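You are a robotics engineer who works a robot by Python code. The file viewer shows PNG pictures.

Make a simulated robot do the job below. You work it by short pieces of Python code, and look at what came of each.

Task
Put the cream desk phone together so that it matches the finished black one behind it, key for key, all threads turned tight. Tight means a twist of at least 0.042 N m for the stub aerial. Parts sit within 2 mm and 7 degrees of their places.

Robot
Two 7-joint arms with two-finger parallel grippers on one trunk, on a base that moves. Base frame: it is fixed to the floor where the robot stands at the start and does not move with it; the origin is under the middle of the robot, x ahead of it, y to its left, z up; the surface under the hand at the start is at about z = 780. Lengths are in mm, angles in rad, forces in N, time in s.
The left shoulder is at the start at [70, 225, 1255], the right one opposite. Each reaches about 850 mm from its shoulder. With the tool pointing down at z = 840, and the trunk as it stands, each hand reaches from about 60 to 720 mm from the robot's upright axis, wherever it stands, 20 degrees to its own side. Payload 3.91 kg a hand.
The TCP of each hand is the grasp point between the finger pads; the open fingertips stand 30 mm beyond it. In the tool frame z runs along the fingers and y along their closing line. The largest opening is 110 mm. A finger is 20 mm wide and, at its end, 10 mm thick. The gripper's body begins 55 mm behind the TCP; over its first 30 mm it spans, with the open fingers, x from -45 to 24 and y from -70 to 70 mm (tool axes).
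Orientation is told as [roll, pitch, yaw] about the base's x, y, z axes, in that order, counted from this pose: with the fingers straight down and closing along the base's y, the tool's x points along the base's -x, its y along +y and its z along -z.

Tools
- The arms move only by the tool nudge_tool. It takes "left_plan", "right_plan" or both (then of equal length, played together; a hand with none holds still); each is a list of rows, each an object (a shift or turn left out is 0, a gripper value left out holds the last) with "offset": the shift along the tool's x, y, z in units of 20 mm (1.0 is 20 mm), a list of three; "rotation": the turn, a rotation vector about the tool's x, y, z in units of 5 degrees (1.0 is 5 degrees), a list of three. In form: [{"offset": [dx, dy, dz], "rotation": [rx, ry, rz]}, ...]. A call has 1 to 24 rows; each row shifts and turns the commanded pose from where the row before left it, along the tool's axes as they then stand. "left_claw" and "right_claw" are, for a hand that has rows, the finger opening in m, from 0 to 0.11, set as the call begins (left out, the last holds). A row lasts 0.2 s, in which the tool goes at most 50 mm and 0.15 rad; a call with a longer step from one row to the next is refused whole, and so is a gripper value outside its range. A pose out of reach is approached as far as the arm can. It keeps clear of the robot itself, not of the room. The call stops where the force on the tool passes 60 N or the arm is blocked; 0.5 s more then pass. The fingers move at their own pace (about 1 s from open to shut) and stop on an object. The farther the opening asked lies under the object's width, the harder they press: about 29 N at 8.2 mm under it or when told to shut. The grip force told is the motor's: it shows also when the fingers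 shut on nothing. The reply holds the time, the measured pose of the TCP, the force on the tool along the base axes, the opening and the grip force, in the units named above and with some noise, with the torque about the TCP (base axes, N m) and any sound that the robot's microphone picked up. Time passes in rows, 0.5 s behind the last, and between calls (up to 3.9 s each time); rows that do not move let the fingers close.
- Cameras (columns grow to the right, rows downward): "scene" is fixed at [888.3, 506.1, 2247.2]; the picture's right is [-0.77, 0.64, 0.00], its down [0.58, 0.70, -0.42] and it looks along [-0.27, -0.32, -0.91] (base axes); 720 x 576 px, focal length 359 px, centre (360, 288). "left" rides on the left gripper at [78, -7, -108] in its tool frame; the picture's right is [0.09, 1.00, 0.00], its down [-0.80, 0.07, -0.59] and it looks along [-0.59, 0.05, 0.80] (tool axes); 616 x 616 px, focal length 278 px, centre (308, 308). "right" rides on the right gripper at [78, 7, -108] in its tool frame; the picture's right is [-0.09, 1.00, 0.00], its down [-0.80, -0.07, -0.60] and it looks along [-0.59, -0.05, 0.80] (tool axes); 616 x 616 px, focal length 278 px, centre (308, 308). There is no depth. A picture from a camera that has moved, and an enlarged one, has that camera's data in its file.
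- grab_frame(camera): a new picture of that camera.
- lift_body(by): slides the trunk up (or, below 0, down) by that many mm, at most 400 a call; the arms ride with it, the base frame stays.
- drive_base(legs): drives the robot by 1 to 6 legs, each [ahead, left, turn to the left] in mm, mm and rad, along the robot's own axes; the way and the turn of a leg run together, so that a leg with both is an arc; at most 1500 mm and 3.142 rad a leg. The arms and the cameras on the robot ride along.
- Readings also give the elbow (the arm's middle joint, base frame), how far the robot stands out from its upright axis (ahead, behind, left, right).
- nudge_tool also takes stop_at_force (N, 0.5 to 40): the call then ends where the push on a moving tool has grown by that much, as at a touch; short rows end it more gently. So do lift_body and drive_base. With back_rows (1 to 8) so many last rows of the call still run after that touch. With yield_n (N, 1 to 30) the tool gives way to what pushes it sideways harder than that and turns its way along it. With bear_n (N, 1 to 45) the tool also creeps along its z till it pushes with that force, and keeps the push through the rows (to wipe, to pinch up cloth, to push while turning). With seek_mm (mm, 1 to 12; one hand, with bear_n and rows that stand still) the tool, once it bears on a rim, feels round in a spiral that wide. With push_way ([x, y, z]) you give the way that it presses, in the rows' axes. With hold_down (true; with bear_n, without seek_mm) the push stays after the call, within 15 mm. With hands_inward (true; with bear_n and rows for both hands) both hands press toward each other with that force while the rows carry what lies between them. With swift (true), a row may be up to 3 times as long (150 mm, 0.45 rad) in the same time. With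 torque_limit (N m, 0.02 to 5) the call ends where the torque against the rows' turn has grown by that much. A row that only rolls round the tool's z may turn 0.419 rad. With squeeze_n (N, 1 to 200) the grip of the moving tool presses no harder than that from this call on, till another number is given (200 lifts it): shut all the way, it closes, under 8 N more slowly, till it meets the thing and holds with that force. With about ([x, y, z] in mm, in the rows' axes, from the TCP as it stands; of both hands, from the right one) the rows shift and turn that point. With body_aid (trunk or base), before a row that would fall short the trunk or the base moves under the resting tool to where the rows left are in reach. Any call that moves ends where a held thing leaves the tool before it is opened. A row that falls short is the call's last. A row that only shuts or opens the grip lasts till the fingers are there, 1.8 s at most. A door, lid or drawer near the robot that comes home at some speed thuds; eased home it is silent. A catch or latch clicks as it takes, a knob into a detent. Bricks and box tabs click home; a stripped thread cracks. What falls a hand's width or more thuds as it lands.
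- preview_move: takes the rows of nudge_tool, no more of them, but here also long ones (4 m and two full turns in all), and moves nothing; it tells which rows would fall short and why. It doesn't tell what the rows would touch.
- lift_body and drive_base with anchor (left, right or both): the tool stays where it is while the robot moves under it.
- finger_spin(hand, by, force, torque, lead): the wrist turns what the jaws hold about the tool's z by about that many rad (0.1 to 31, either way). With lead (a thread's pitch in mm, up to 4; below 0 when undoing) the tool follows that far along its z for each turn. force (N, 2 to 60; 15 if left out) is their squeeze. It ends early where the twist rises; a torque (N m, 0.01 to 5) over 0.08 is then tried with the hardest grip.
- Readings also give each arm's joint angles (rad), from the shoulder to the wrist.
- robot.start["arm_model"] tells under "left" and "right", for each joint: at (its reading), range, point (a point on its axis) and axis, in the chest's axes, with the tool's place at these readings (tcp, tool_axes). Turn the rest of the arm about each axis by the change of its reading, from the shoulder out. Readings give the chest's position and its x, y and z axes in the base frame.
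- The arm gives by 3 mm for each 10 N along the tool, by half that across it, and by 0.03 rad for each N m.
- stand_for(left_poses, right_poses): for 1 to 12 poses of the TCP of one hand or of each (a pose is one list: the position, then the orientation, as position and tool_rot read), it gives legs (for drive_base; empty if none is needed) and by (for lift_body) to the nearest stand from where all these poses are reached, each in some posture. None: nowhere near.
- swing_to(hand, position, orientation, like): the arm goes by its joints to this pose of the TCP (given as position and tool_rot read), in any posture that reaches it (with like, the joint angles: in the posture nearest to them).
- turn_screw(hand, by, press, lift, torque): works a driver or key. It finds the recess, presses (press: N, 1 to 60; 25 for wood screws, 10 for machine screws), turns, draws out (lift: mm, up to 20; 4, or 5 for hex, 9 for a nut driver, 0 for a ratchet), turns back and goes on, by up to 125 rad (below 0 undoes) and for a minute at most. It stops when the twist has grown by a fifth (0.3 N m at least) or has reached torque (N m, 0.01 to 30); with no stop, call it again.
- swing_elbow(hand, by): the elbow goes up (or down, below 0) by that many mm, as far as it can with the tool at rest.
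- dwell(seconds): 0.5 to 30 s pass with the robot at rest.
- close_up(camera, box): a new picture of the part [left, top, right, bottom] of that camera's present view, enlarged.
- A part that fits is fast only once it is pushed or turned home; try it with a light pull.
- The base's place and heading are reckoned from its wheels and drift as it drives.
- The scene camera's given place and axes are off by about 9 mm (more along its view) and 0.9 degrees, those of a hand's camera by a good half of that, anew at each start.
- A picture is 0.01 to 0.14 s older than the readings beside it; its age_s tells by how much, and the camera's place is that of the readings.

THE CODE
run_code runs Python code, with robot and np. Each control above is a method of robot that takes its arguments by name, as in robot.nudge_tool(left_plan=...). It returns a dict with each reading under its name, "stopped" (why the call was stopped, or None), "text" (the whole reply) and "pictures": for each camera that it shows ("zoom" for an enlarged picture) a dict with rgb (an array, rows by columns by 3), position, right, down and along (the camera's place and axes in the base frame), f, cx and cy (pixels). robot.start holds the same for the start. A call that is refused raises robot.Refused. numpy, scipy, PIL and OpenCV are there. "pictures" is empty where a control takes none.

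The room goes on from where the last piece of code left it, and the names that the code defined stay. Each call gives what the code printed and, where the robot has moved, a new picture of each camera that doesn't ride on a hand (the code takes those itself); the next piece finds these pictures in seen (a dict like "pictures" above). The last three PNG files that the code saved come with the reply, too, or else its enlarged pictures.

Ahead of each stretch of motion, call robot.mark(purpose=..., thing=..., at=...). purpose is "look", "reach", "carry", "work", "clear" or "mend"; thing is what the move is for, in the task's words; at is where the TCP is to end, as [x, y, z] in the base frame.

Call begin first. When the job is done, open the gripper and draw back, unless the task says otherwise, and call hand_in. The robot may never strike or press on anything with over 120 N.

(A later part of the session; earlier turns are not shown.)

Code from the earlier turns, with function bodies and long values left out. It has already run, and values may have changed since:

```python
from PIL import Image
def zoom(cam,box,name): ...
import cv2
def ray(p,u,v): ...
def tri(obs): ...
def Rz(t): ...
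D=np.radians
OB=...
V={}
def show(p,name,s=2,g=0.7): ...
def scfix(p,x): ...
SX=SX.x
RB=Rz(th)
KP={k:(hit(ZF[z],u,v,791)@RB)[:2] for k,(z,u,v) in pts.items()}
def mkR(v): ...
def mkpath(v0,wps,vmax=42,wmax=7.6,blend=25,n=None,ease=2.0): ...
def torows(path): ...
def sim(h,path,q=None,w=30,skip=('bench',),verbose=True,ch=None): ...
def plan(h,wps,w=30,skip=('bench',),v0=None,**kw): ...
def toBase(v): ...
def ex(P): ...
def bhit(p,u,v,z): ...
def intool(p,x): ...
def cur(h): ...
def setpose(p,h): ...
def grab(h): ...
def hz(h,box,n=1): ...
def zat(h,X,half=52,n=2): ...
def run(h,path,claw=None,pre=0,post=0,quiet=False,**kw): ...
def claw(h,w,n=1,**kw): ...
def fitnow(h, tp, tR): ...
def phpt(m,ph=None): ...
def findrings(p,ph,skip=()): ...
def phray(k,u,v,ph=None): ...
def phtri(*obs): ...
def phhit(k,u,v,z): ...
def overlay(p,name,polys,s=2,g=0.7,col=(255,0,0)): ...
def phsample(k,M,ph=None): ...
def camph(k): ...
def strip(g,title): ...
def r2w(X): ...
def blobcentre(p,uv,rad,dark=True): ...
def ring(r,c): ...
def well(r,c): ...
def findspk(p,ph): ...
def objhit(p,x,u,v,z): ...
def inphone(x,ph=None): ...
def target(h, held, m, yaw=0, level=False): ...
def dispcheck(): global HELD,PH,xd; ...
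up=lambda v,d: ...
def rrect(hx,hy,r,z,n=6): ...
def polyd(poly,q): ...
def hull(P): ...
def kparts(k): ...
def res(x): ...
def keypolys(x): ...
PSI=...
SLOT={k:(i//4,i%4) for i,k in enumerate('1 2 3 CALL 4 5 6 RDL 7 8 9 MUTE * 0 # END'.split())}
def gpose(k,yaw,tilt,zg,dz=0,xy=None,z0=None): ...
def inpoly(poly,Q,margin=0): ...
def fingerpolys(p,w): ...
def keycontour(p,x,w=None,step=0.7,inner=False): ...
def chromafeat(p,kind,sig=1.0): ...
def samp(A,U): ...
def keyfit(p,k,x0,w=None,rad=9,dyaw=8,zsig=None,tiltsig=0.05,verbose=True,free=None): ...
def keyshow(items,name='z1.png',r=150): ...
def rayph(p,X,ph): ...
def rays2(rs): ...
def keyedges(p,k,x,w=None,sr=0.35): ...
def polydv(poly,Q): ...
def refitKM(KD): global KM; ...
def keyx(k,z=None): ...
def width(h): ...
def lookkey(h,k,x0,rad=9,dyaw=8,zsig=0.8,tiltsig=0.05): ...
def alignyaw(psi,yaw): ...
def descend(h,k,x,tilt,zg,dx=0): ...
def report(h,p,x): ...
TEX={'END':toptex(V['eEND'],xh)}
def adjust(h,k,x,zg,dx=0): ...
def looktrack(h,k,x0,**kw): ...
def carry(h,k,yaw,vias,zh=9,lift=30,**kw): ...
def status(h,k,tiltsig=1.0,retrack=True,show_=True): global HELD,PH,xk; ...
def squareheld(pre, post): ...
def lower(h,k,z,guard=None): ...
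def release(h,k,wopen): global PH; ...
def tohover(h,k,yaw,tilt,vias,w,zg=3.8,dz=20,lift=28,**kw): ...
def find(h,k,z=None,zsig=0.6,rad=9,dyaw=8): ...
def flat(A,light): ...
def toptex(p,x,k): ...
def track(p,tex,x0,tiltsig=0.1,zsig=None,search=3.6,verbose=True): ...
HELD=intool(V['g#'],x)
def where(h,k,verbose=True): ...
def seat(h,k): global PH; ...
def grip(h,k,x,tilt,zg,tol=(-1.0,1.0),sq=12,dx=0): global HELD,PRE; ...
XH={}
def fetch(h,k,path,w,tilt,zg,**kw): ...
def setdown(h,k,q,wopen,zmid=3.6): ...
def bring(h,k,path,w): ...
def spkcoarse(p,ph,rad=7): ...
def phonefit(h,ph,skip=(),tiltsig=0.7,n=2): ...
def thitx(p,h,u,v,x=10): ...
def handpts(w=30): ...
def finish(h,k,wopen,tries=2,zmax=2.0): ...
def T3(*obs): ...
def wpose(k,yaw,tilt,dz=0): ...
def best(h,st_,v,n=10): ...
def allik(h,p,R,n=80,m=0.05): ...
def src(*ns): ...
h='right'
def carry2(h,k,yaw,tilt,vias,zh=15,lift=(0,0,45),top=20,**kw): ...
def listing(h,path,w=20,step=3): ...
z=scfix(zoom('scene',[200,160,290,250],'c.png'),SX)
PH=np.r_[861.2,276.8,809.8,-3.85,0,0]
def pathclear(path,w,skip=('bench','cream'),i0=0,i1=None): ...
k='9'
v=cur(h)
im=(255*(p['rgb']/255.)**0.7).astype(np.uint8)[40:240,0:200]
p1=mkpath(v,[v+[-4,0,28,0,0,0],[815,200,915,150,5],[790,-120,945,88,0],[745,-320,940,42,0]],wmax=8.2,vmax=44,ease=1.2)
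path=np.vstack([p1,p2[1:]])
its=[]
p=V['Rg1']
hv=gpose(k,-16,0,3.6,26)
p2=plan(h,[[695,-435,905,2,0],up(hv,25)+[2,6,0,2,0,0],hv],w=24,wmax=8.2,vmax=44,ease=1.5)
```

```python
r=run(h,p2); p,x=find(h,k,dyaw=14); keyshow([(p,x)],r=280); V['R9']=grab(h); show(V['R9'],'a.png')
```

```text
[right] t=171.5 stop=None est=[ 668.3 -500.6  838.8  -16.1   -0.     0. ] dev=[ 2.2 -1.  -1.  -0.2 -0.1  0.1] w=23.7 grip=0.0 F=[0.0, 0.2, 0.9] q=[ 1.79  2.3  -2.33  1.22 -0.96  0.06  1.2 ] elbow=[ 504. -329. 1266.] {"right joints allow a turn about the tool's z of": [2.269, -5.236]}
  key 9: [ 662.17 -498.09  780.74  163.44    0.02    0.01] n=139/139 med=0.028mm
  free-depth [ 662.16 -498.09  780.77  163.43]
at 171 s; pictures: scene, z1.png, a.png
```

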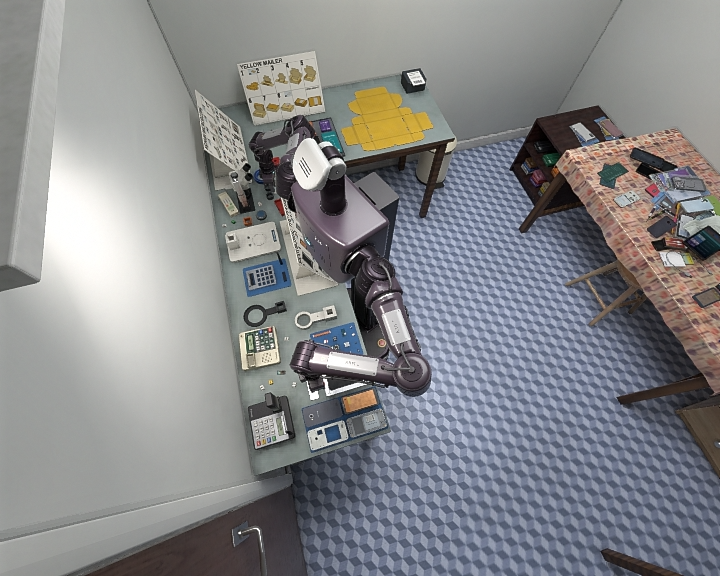

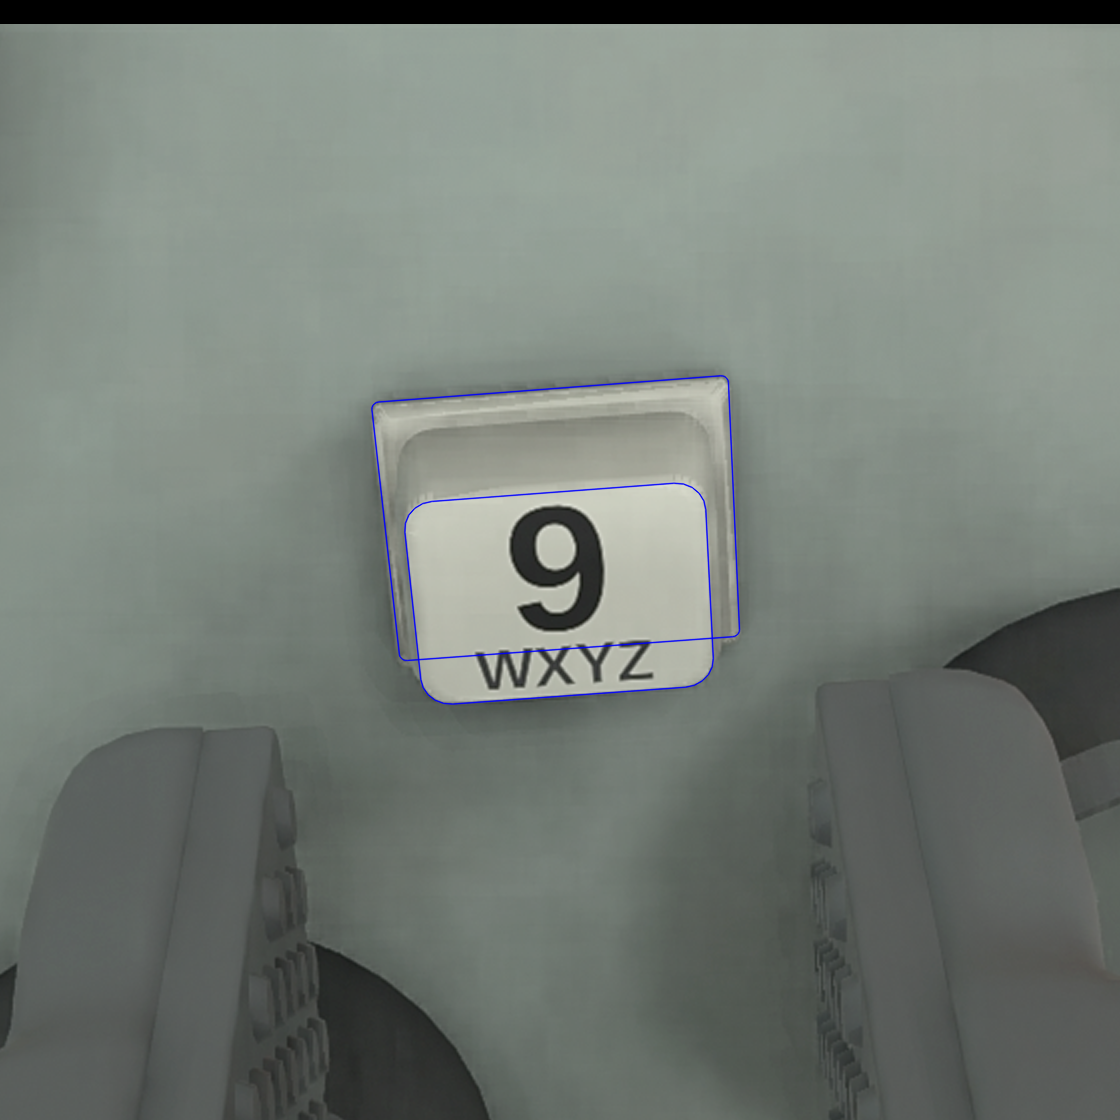

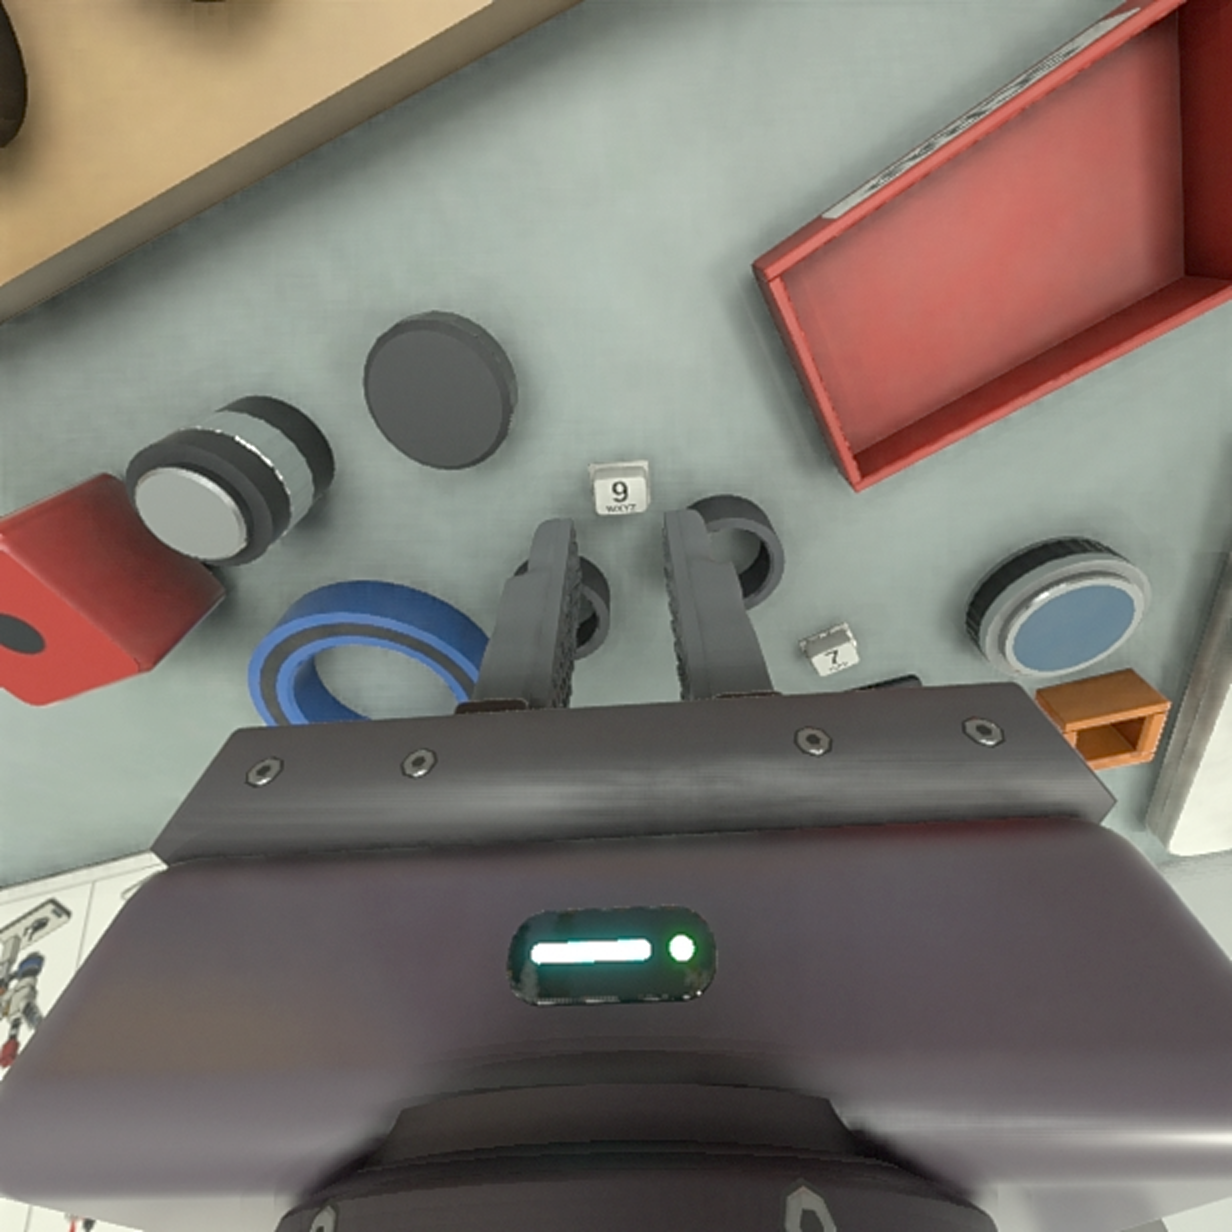

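```python
P=V['R9']; Rk=Rz(D(x[3]-180))
for (u,v_) in [(690,508),(705,498),(725,494),(750,499),(770,518),(583,558),(600,572),(522,565)]:
    print((u,v_),(Rk.T@(bhit(P,u/2,v_/2,780.7)-x[:3])).round(1))
```

```text
(690, 508) [10.2 22.3 -0. ]
(705, 498) [ 7.  27.2 -0. ]
(725, 494) [ 6.1 33.7 -0. ]
(750, 499) [ 8.5 41.9 -0. ]
(770, 518) [16. 49. -0.]
(583, 558) [ 26.4 -15.1  -0. ]
(600, 572) [32.7 -9.7 -0. ]
(522, 565) [ 27.6 -37.   -0. ]
at 171 s; pictures: none, as the robot has not moved
```

```python
TEX[k]=toptex(p,x,k); XH[k]=x
def goal(h,k,x,tilt,zg,dx=0,dy=0,yaw=None):
    v=cur(h); g=gpose(k,alignyaw(x[3],v[3]) if yaw is None else yaw,tilt,zg,xy=x[:2],z0=x[2]); g[:2]+=dx*mkR(g)[:2,0]+dy*mkR(g)[:2,1]; return g
def closeon(h,k,p,x,sq=12):
    global PRE,HELD
    PRE=intool(p,x); r=claw(h,0,squeeze_n=sq)
    p=zat(h,x[:3]+[0,0,5],52,3); x,n=track(p,TEX[k],fitnow(h,*squareheld(PRE,(PRE[0]*[1,0,1],None))),tiltsig=0.05,zsig=0.1,search=1.5); HELD=intool(p,x); print('  pre',PRE[0].round(2),'held',HELD[0].round(2)); keyshow([(V['h'+k],XH[k]),(p,x)],r=200); V['g'+k]=p
g=goal(h,k,x,0,12.5,0.8,-0.7); robot.mark(purpose='reach',thing='9 key',at=toBase(goal(h,k,x,0,4)))
r=run(h,mkpath(cur(h),[g],vmax=8),claw=21.5)
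p,x=looktrack(h,k,x); d,lz=report(h,p,x)
if abs(d[1]+0.7)<2.2 and abs(d[0]+0.8)<3:
    g=goal(h,k,x,0,4.0,0.8,-0.7); v=cur(h); print((g-v).round(2))
    r=run(h,mkpath(v,[np.r_[g[:2],v[2]-2,g[3:]],g],vmax=5,blend=1))
    p,x=looktrack(h,k,x); d,lz=report(h,p,x); keyshow([(p,x)],r=280)
    if 2.8<lz<5.0 and abs(d[0])<2.2: closeon(h,k,p,x)
```

```text
[right] t=172.8 stop=None est=[ 660.9 -498.7  823.2  -16.6    0.     0. ] dev=[-1.9 -0.9 -0.5 -0.2  0.1  0. ] w=21.8 grip=0.0 F=[-0.2, -0.8, 0.7] q=[ 1.83  2.31 -2.39  1.19 -0.92  0.06  1.18] elbow=[ 499. -330. 1258.] {"right joints allow a turn about the tool's z of": [2.269, -4.538]}
  track: [ 664.2  -497.91  779.94  163.43    0.01    0.01] ncc=0.998
  tips off key: along -2.92 across -1.65; low corner 13.22 above key foot; yaw err -0.0
[ 2.32  0.31 -9.22  0.02 -0.02 -0.01]
  [right] t=174.1 stop=None est=[ 663.3 -498.3  814.1  -16.6    0.     0. ] dev=[ 0.7  0.1  0.8 -0.2  0.1  0. ] w=21.8 grip=0.2 F=[0.4, -1.1, -0.3] q=[ 1.86  2.3  -2.42  1.16 -0.91  0.06  1.18] elbow=[ 508. -331. 1253.] {"right joints allow a turn about the tool's z of": [2.269, -4.363]}
  track: [ 662.64 -497.98  779.29  163.41   -0.      0.  ] ncc=0.999
  tips off key: along 0.79 across -0.14; low corner 4.78 above key foot; yaw err -0.0
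  [right] t=175.0 stop=None est=[ 663.5 -498.5  814.1  -16.6   -0.     0. ] dev=[ 0.9 -1.2  0.2 -0.1 -0.1  0. ] w=15.8 grip=11.1 F=[-0.11, 0.06, 0.21] q=[ 1.87  2.29 -2.43  1.15 -0.92  0.06  1.18] elbow=[ 509. -331. 1250.] {"right joints allow a turn about the tool's z of": [2.269, -4.363]}
  track: [ 663.04 -498.44  779.51  163.32    0.02    0.  ] ncc=0.996
  pre [ 0.79  0.14 34.78] held [ 0.45 -0.06 34.58]
at 175 s; pictures: scene, z1.png
```

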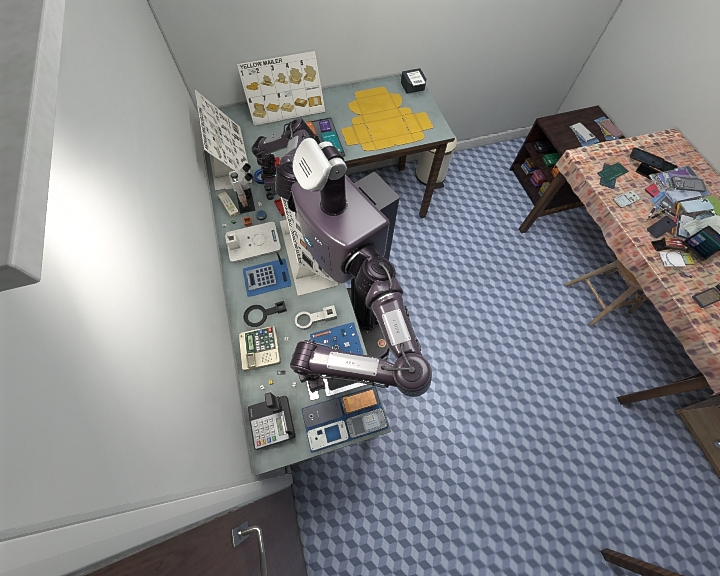

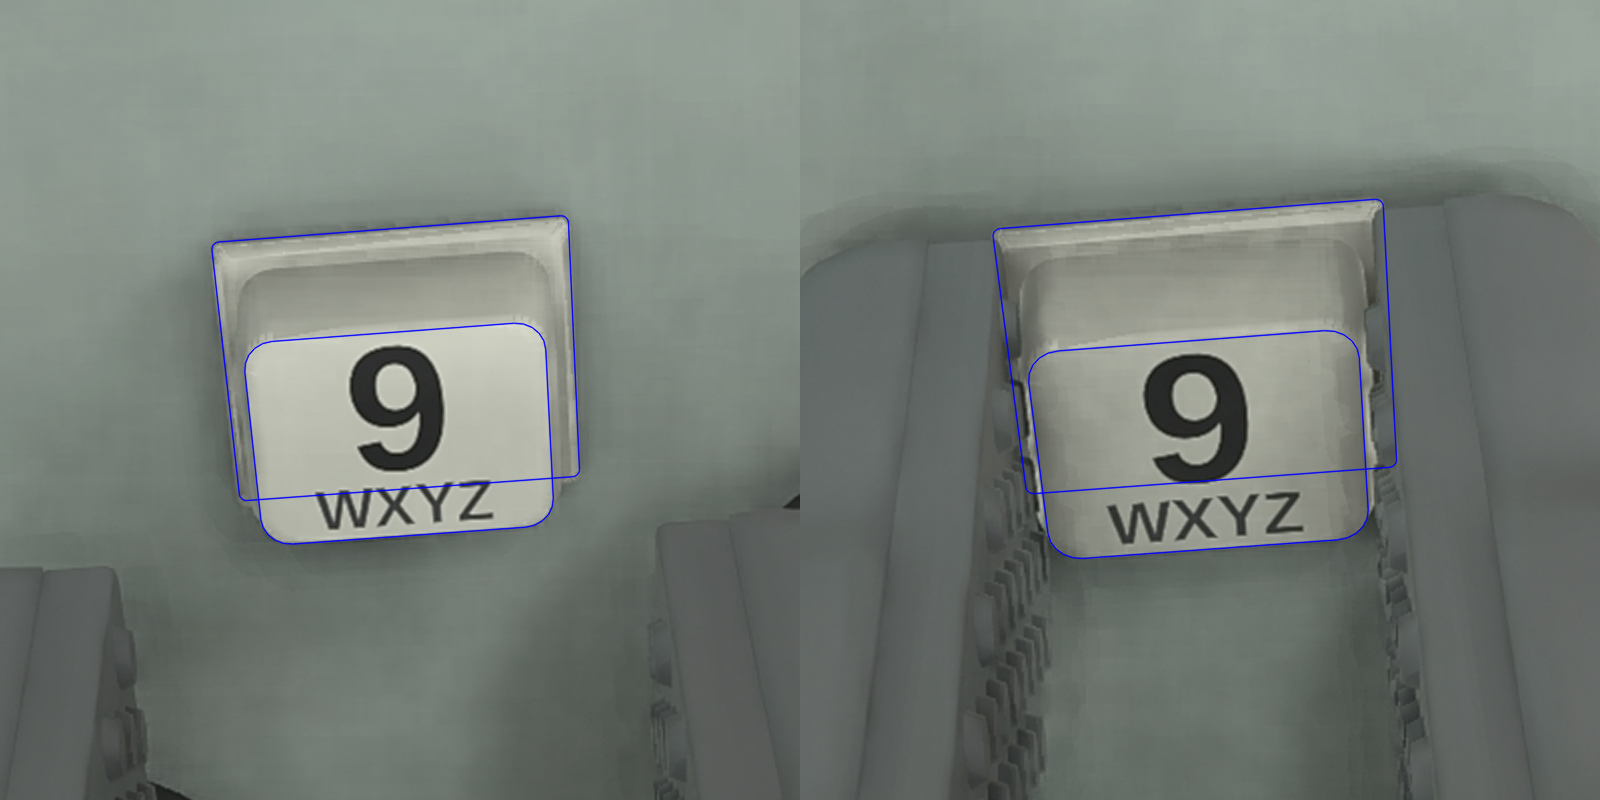

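```python
v=cur(h); xh=fitnow(h,*HELD); w=v.copy(); w[3]=176+((PH[3]-(xh[3]+176-v[3]))+180)%360-180; w[4:]=0; w[:3]=phpt(well(*SLOT[k])+[0,0,15])-mkR(w)@HELD[0]
p1=mkpath(v,[v+[0,0,45,0,0,0],[695,-432,910,3,0],[745,-320,940,42,0],[790,-120,945,88,0],[800,-30,940,104,0]],wmax=8.2,vmax=44,ease=1.5)
p2=mkpath(p1[-1],[[825,180,915,152,0],w+[-3,-6,22,-3,0,0],w],wmax=8.2,vmax=44,ease=1.5)
path=np.vstack([p1,p2[1:]]); sim(h,path,w=17,skip=('bench','cream')); c=min(pathclear(path,17,i0=2)); print(len(p1)-1,len(p2)-1,c)
robot.mark(purpose='carry',thing='9 key',at=toBase(w-[0,0,14,0,0,0]))
if c[0]>12:
    r=run(h,p1); V['Rp2']=grab(h); V['Rp2z']=zat(h,[810,-30,797],150,2); show(V['Rp2'],'a.png')
    if not r['stopped']:
        p2=mkpath(cur(h),[[825,180,915,152,0],w+[-3,-6,22,-3,0,0],w],wmax=8.2,vmax=44,ease=1.5); q=bring(h,k,p2,w)
```

```text
right: rows 29, ikfail [], arm (38.4, 'wall', 5)@26, hand (3.6, 'ring2', 78)@0, self 118, end q [ 1.38  0.19 -2.    1.47 -1.09 -0.14  0.13] elbow [ 877.   14. 1256.]
18 11 (24.3, 'cap', 65)
  [right] t=179.2 stop=None est=[798.9 -28.4 940.7 104.1   0.1  -0.1] dev=[-1.9  2.6  1.2  0.2  0.1 -0.1] w=15.8 grip=11.6 F=[-0.9, -0.4, -1.0] q=[ 1.4   1.39 -1.93  2.36 -1.19 -0.39  1.  ] elbow=[ 758. -301. 1305.] {"right joints allow a turn about the tool's z of": [1.92, -4.014]}
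  [right] t=182.5 stop=None est=[851.  265.9 859.4 176.1  -0.1  -0.1] dev=[ 0.9 -0.2  0.1 -0.2 -0.2 -0.2] w=15.8 grip=11.7 F=[0.9, 0.6, 0.8] q=[ 1.37  0.21 -1.99  1.5  -1.09 -0.17  0.14] elbow=[ 881.    9. 1255.] {"right joints allow a turn about the tool's z of": [3.142, -3.491]}
  phone [861.1 275.1 809.6  -3.9  -0.4   0.2] e=0.24 n=50 | key-well [ 1.23  1.69 16.14  0.01  0.27 -0.03] ncc=0.99 held [ 0.94  0.01 33.73] low tip 19.83
at 183 s; pictures: scene, a.png, z1.png
```

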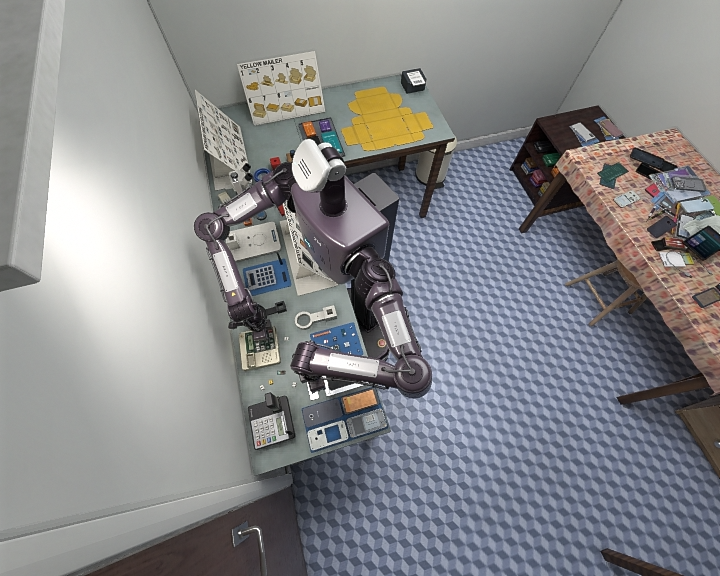

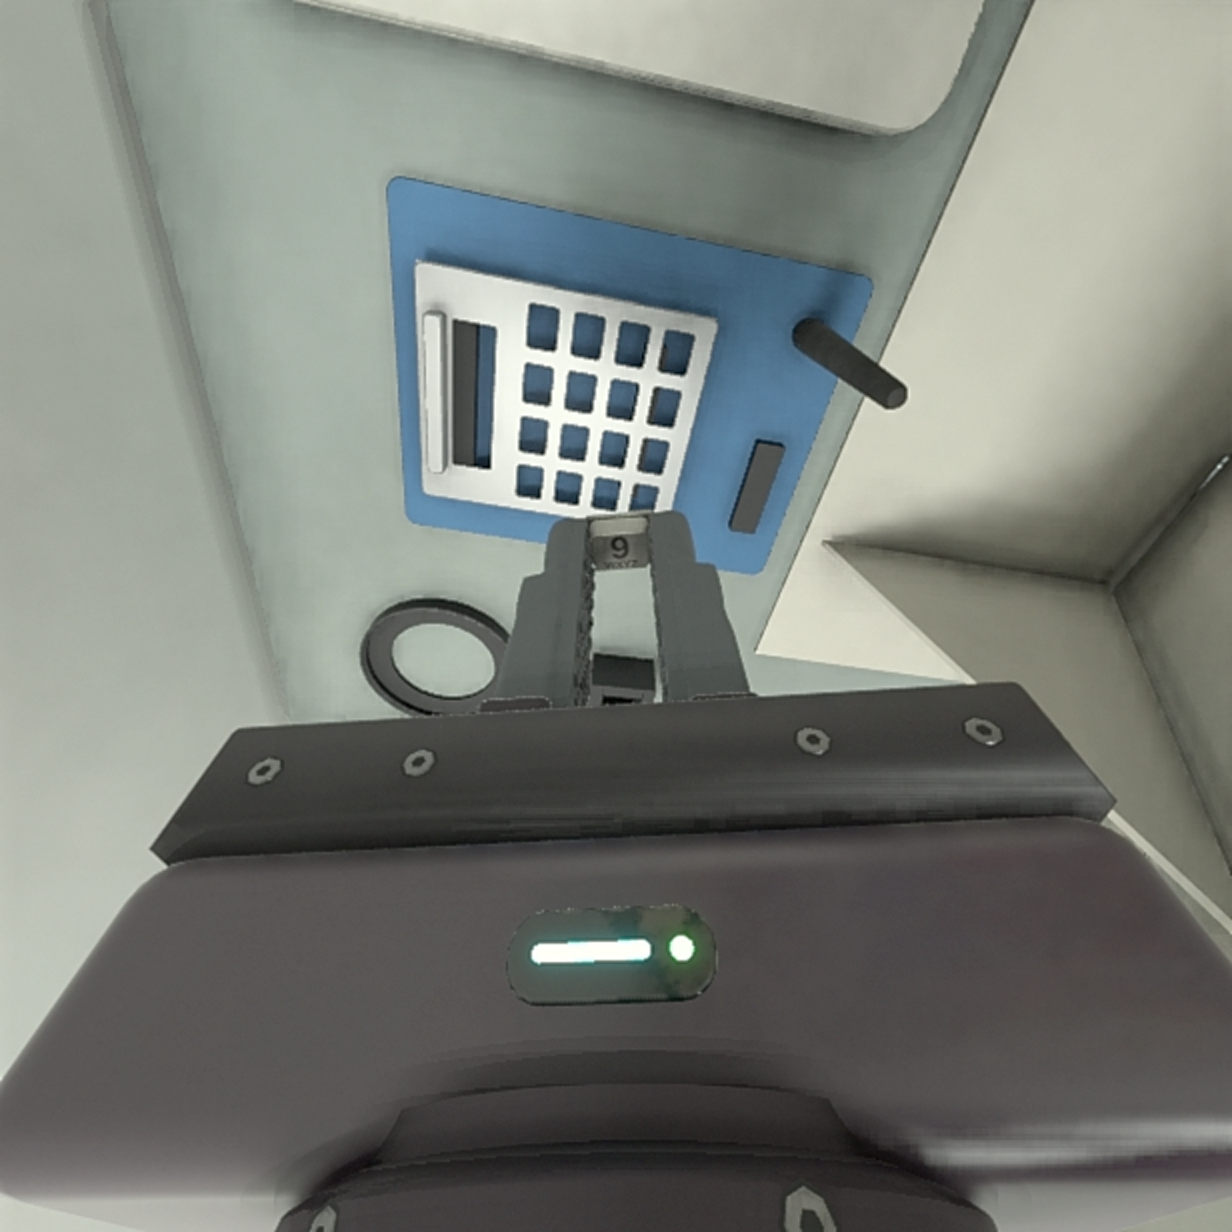

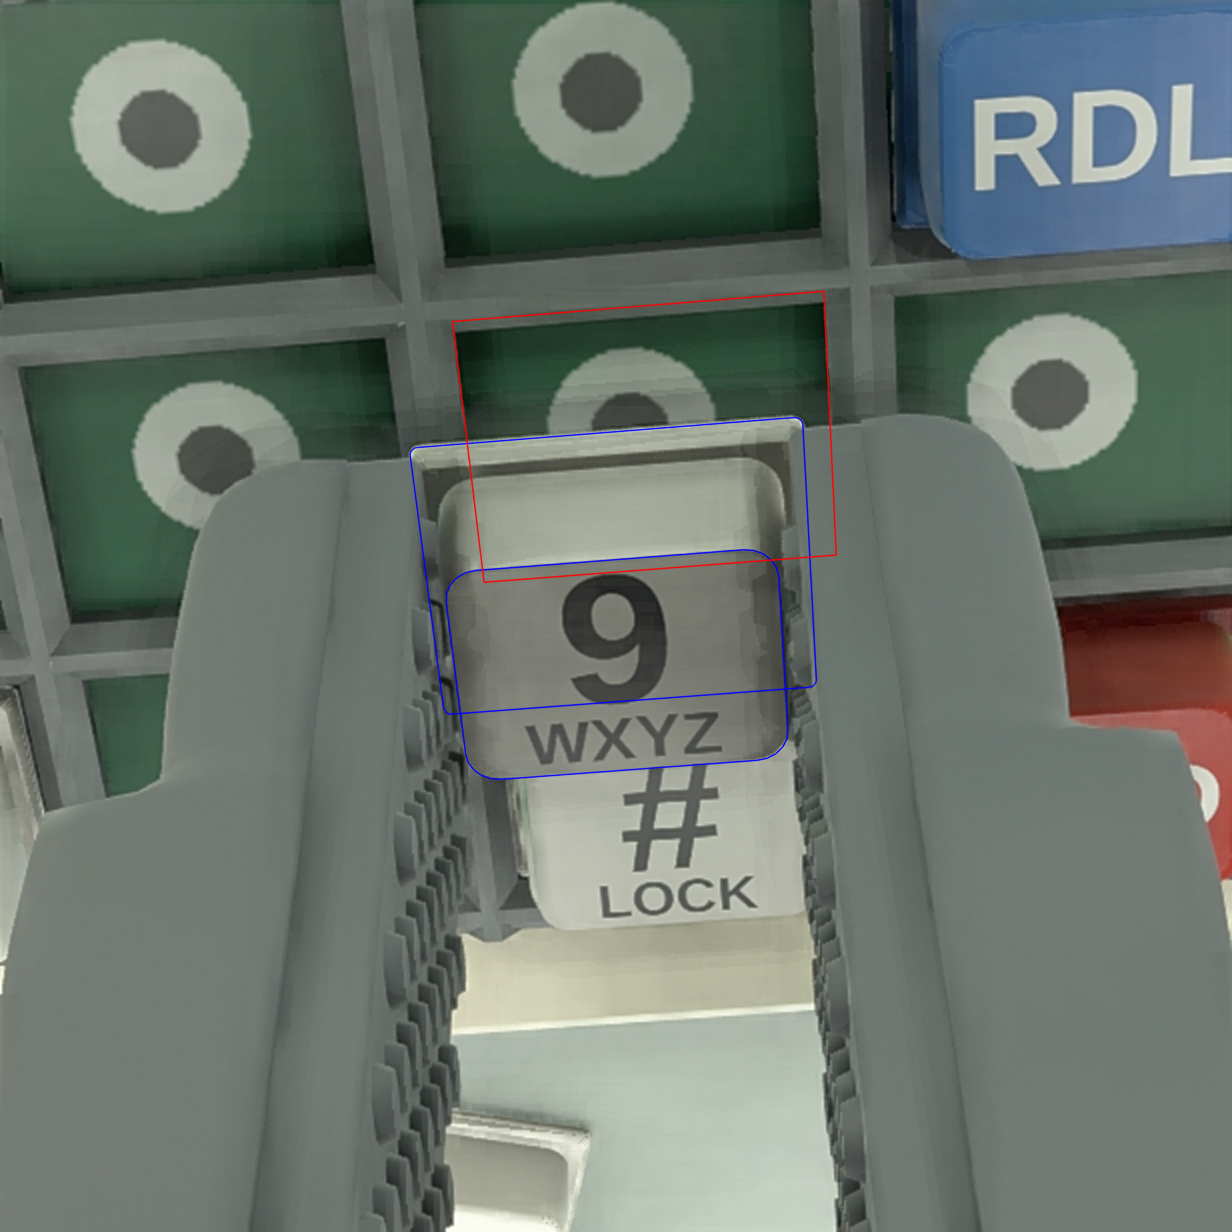

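```python
V['R_9']=grab(h); V['R_9']['PH']=PH.copy()
print(setdown(h,k,q,21.5,zmid=4.0))
```

```text
lower [ -1.26  -1.58 -12.15   0.  ]
  [right] t=183.8 stop=None est=[849.9 264.5 847.3 176.1  -0.1  -0.1] dev=[ 0.8  0.9 -0.2 -0.1 -0.1  0. ] w=15.8 grip=11.5 F=[-1.2, 0.0, 0.1] q=[ 1.35  0.2  -2.    1.48 -1.07 -0.18  0.13] elbow=[ 878.    8. 1250.] {"right joints allow a turn about the tool's z of": [3.142, -3.491]}
  phone [860.2 276.4 809.4  -3.9  -0.4   0.3] e=0.25 n=49 | key-well [ 1.04 -1.1   4.2  -0.01  0.25 -0.15] ncc=0.99 held [ 0.9   0.   33.82] low tip 7.98
  final [-0.93  1.19 -5.8   0.  ]
   stopped in row 7 (right hand): the force on the to [-0.3, 0.0, 0.1]
  phone [861.5 276.4 809.9  -4.   -0.5   0.3] e=0.25 n=49 | key-well [-0.08  0.04  0.26  0.04  0.32 -0.16] ncc=0.99 held [ 0.92  0.   33.76] low tip 3.97
  [right] t=186.5 stop=None est=[850.1 265.6 843.9 176.   -0.2  -0.1] dev=[-0.4 -0.9  0.4 -0.   0.   0.1] w=22.0 grip=0.0 F=[-0.07, 0.26, 0.2] q=[ 1.34  0.2  -2.    1.47 -1.07 -0.18  0.13] elbow=[ 878.   14. 1249.] {"right joints allow a turn about the tool's z of": [3.142, -3.491]}
  9: [ 0.19 -0.27  0.57  0.03] ncc=0.994 per mm down [-0.59  0.04]; at z=0: [-0.15 -0.24]
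True
at 186 s; pictures: scene, z1.png
```

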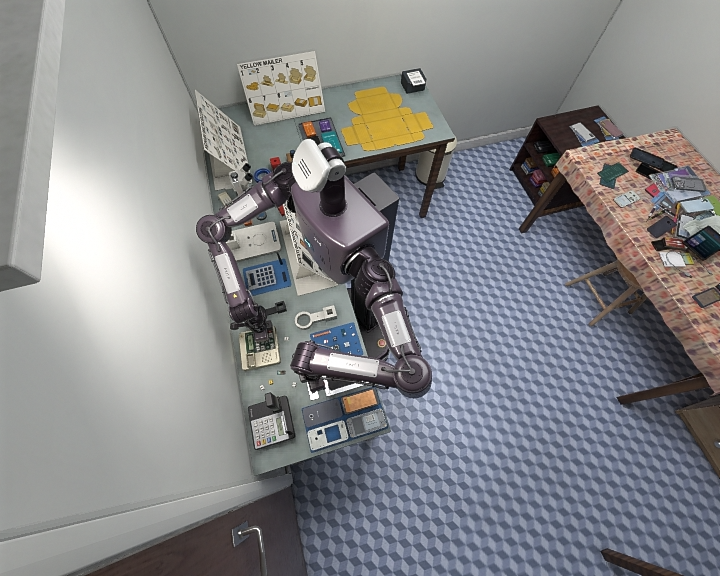

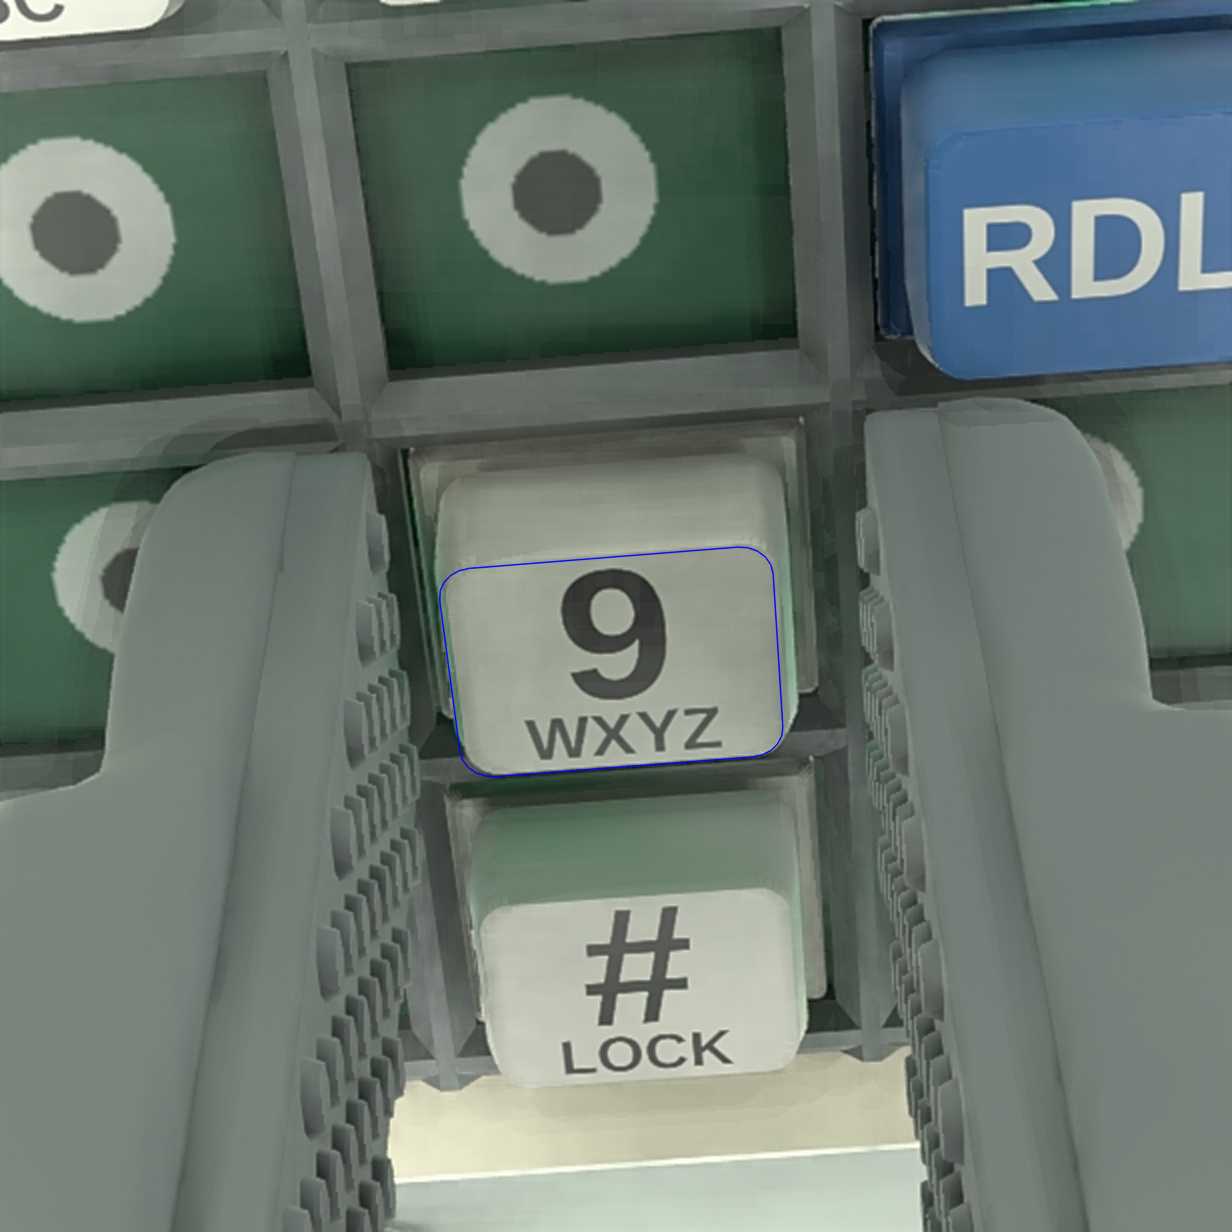

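```python
Pm=V['R4m']
for nm,a_,b_ in [('eye1 end',(240,568),(388,97)),('eye2 end',(25,598),(378,35)),('stud top',(522,885),(294,122)),('knob',(332,782),(288,92))]:
    X,rs=tri([(Pm,a_[0]/2,a_[1]/2),(z,*b_)]); print(nm,(X@RB).round(1),rs)
pl=hz('left',[0,250,200,450],2); 
v=cur('right'); hp,hr=handpts(22); Pw=hp@mkR(v).T+v[:3]
show(pl,'a.png')
zs=scfix(zoom('scene',[220,285,285,337],'b.png'),SX)
```

```text
eye1 end [ 765.5 -496.3  930.2] [1.3, 1.3]
eye2 end [ 762.5 -552.5  934.8] [0.1, 0.1]
stud top [ 825.9 -432.2  992.1] [3.5, 3.5]
knob [ 835.2 -520.6  932.2] [2.4, 2.4]
at 186 s; pictures: a.png, b.png
```

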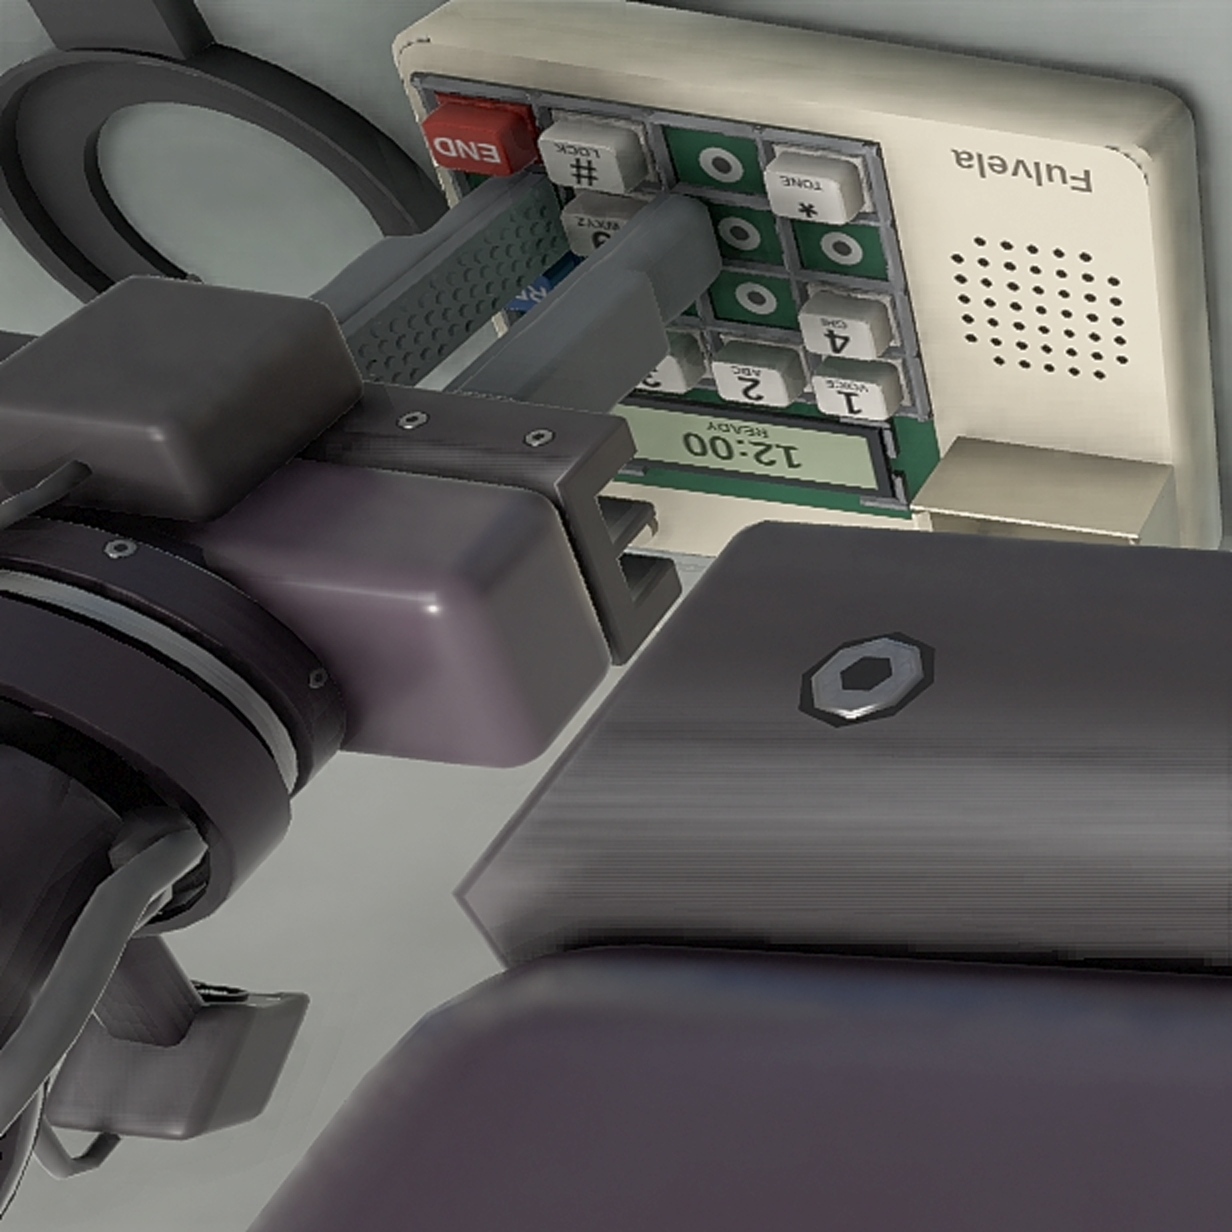

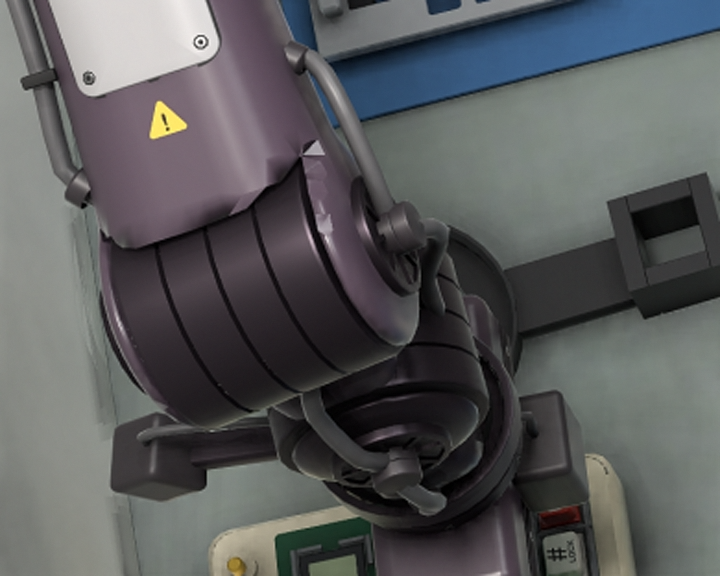

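```python
v=cur('right'); Rt=mkR(v); off=np.array([-0.7,1.6,-0.5])
def tray(p,u,v_,s=2):
    o,d=ray(p,u/s,v_/s); return Rt.T@(o@RB-off-v[:3]),Rt.T@(d@RB)
def tpl(p,u,v_,ax,val,s=2):
    o,d=tray(p,u,v_,s); return (o+d*(val-o[ax])/d[ax]).round(1)
print('rail low corner',tpl(pl,625,417,2,-55),'far low',tpl(pl,680,590,2,-55))
def box(x0,x1,y0,y1,z0,z1):
    c=lambda x,y,z:Rt@np.array([x,y,z])+v[:3]+off
    return [[c(x0,y0,z),c(x1,y0,z),c(x1,y1,z),c(x0,y1,z),c(x0,y0,z)] for z in(z0,z1)]+[[c(x,y,z0),c(x,y,z1)] for x in(x0,x1) for y in(y0,y1)]
def circ(r,zz): return [[Rt@np.array([r*np.cos(t),r*np.sin(t),zz])+v[:3]+off for t in np.linspace(0,2*np.pi,40)]]
polys=box(-22,22,-58,58,-55,-70)+box(-24,24,-58,58,-70,-104)+box(-45,-24,-19,19,-70,-108)+circ(40,-104)+circ(40,-120)+circ(42,-140)+box(76,106,-10,22,-108,-135)
overlay(pl,'a.png',polys); overlay(zs,'b.png',polys,s=2);
```

```text
rail low corner [-22.3 -53.8 -55. ] far low [ 22.1 -53.5 -55. ]
at 186 s; pictures: a.png, b.png
```

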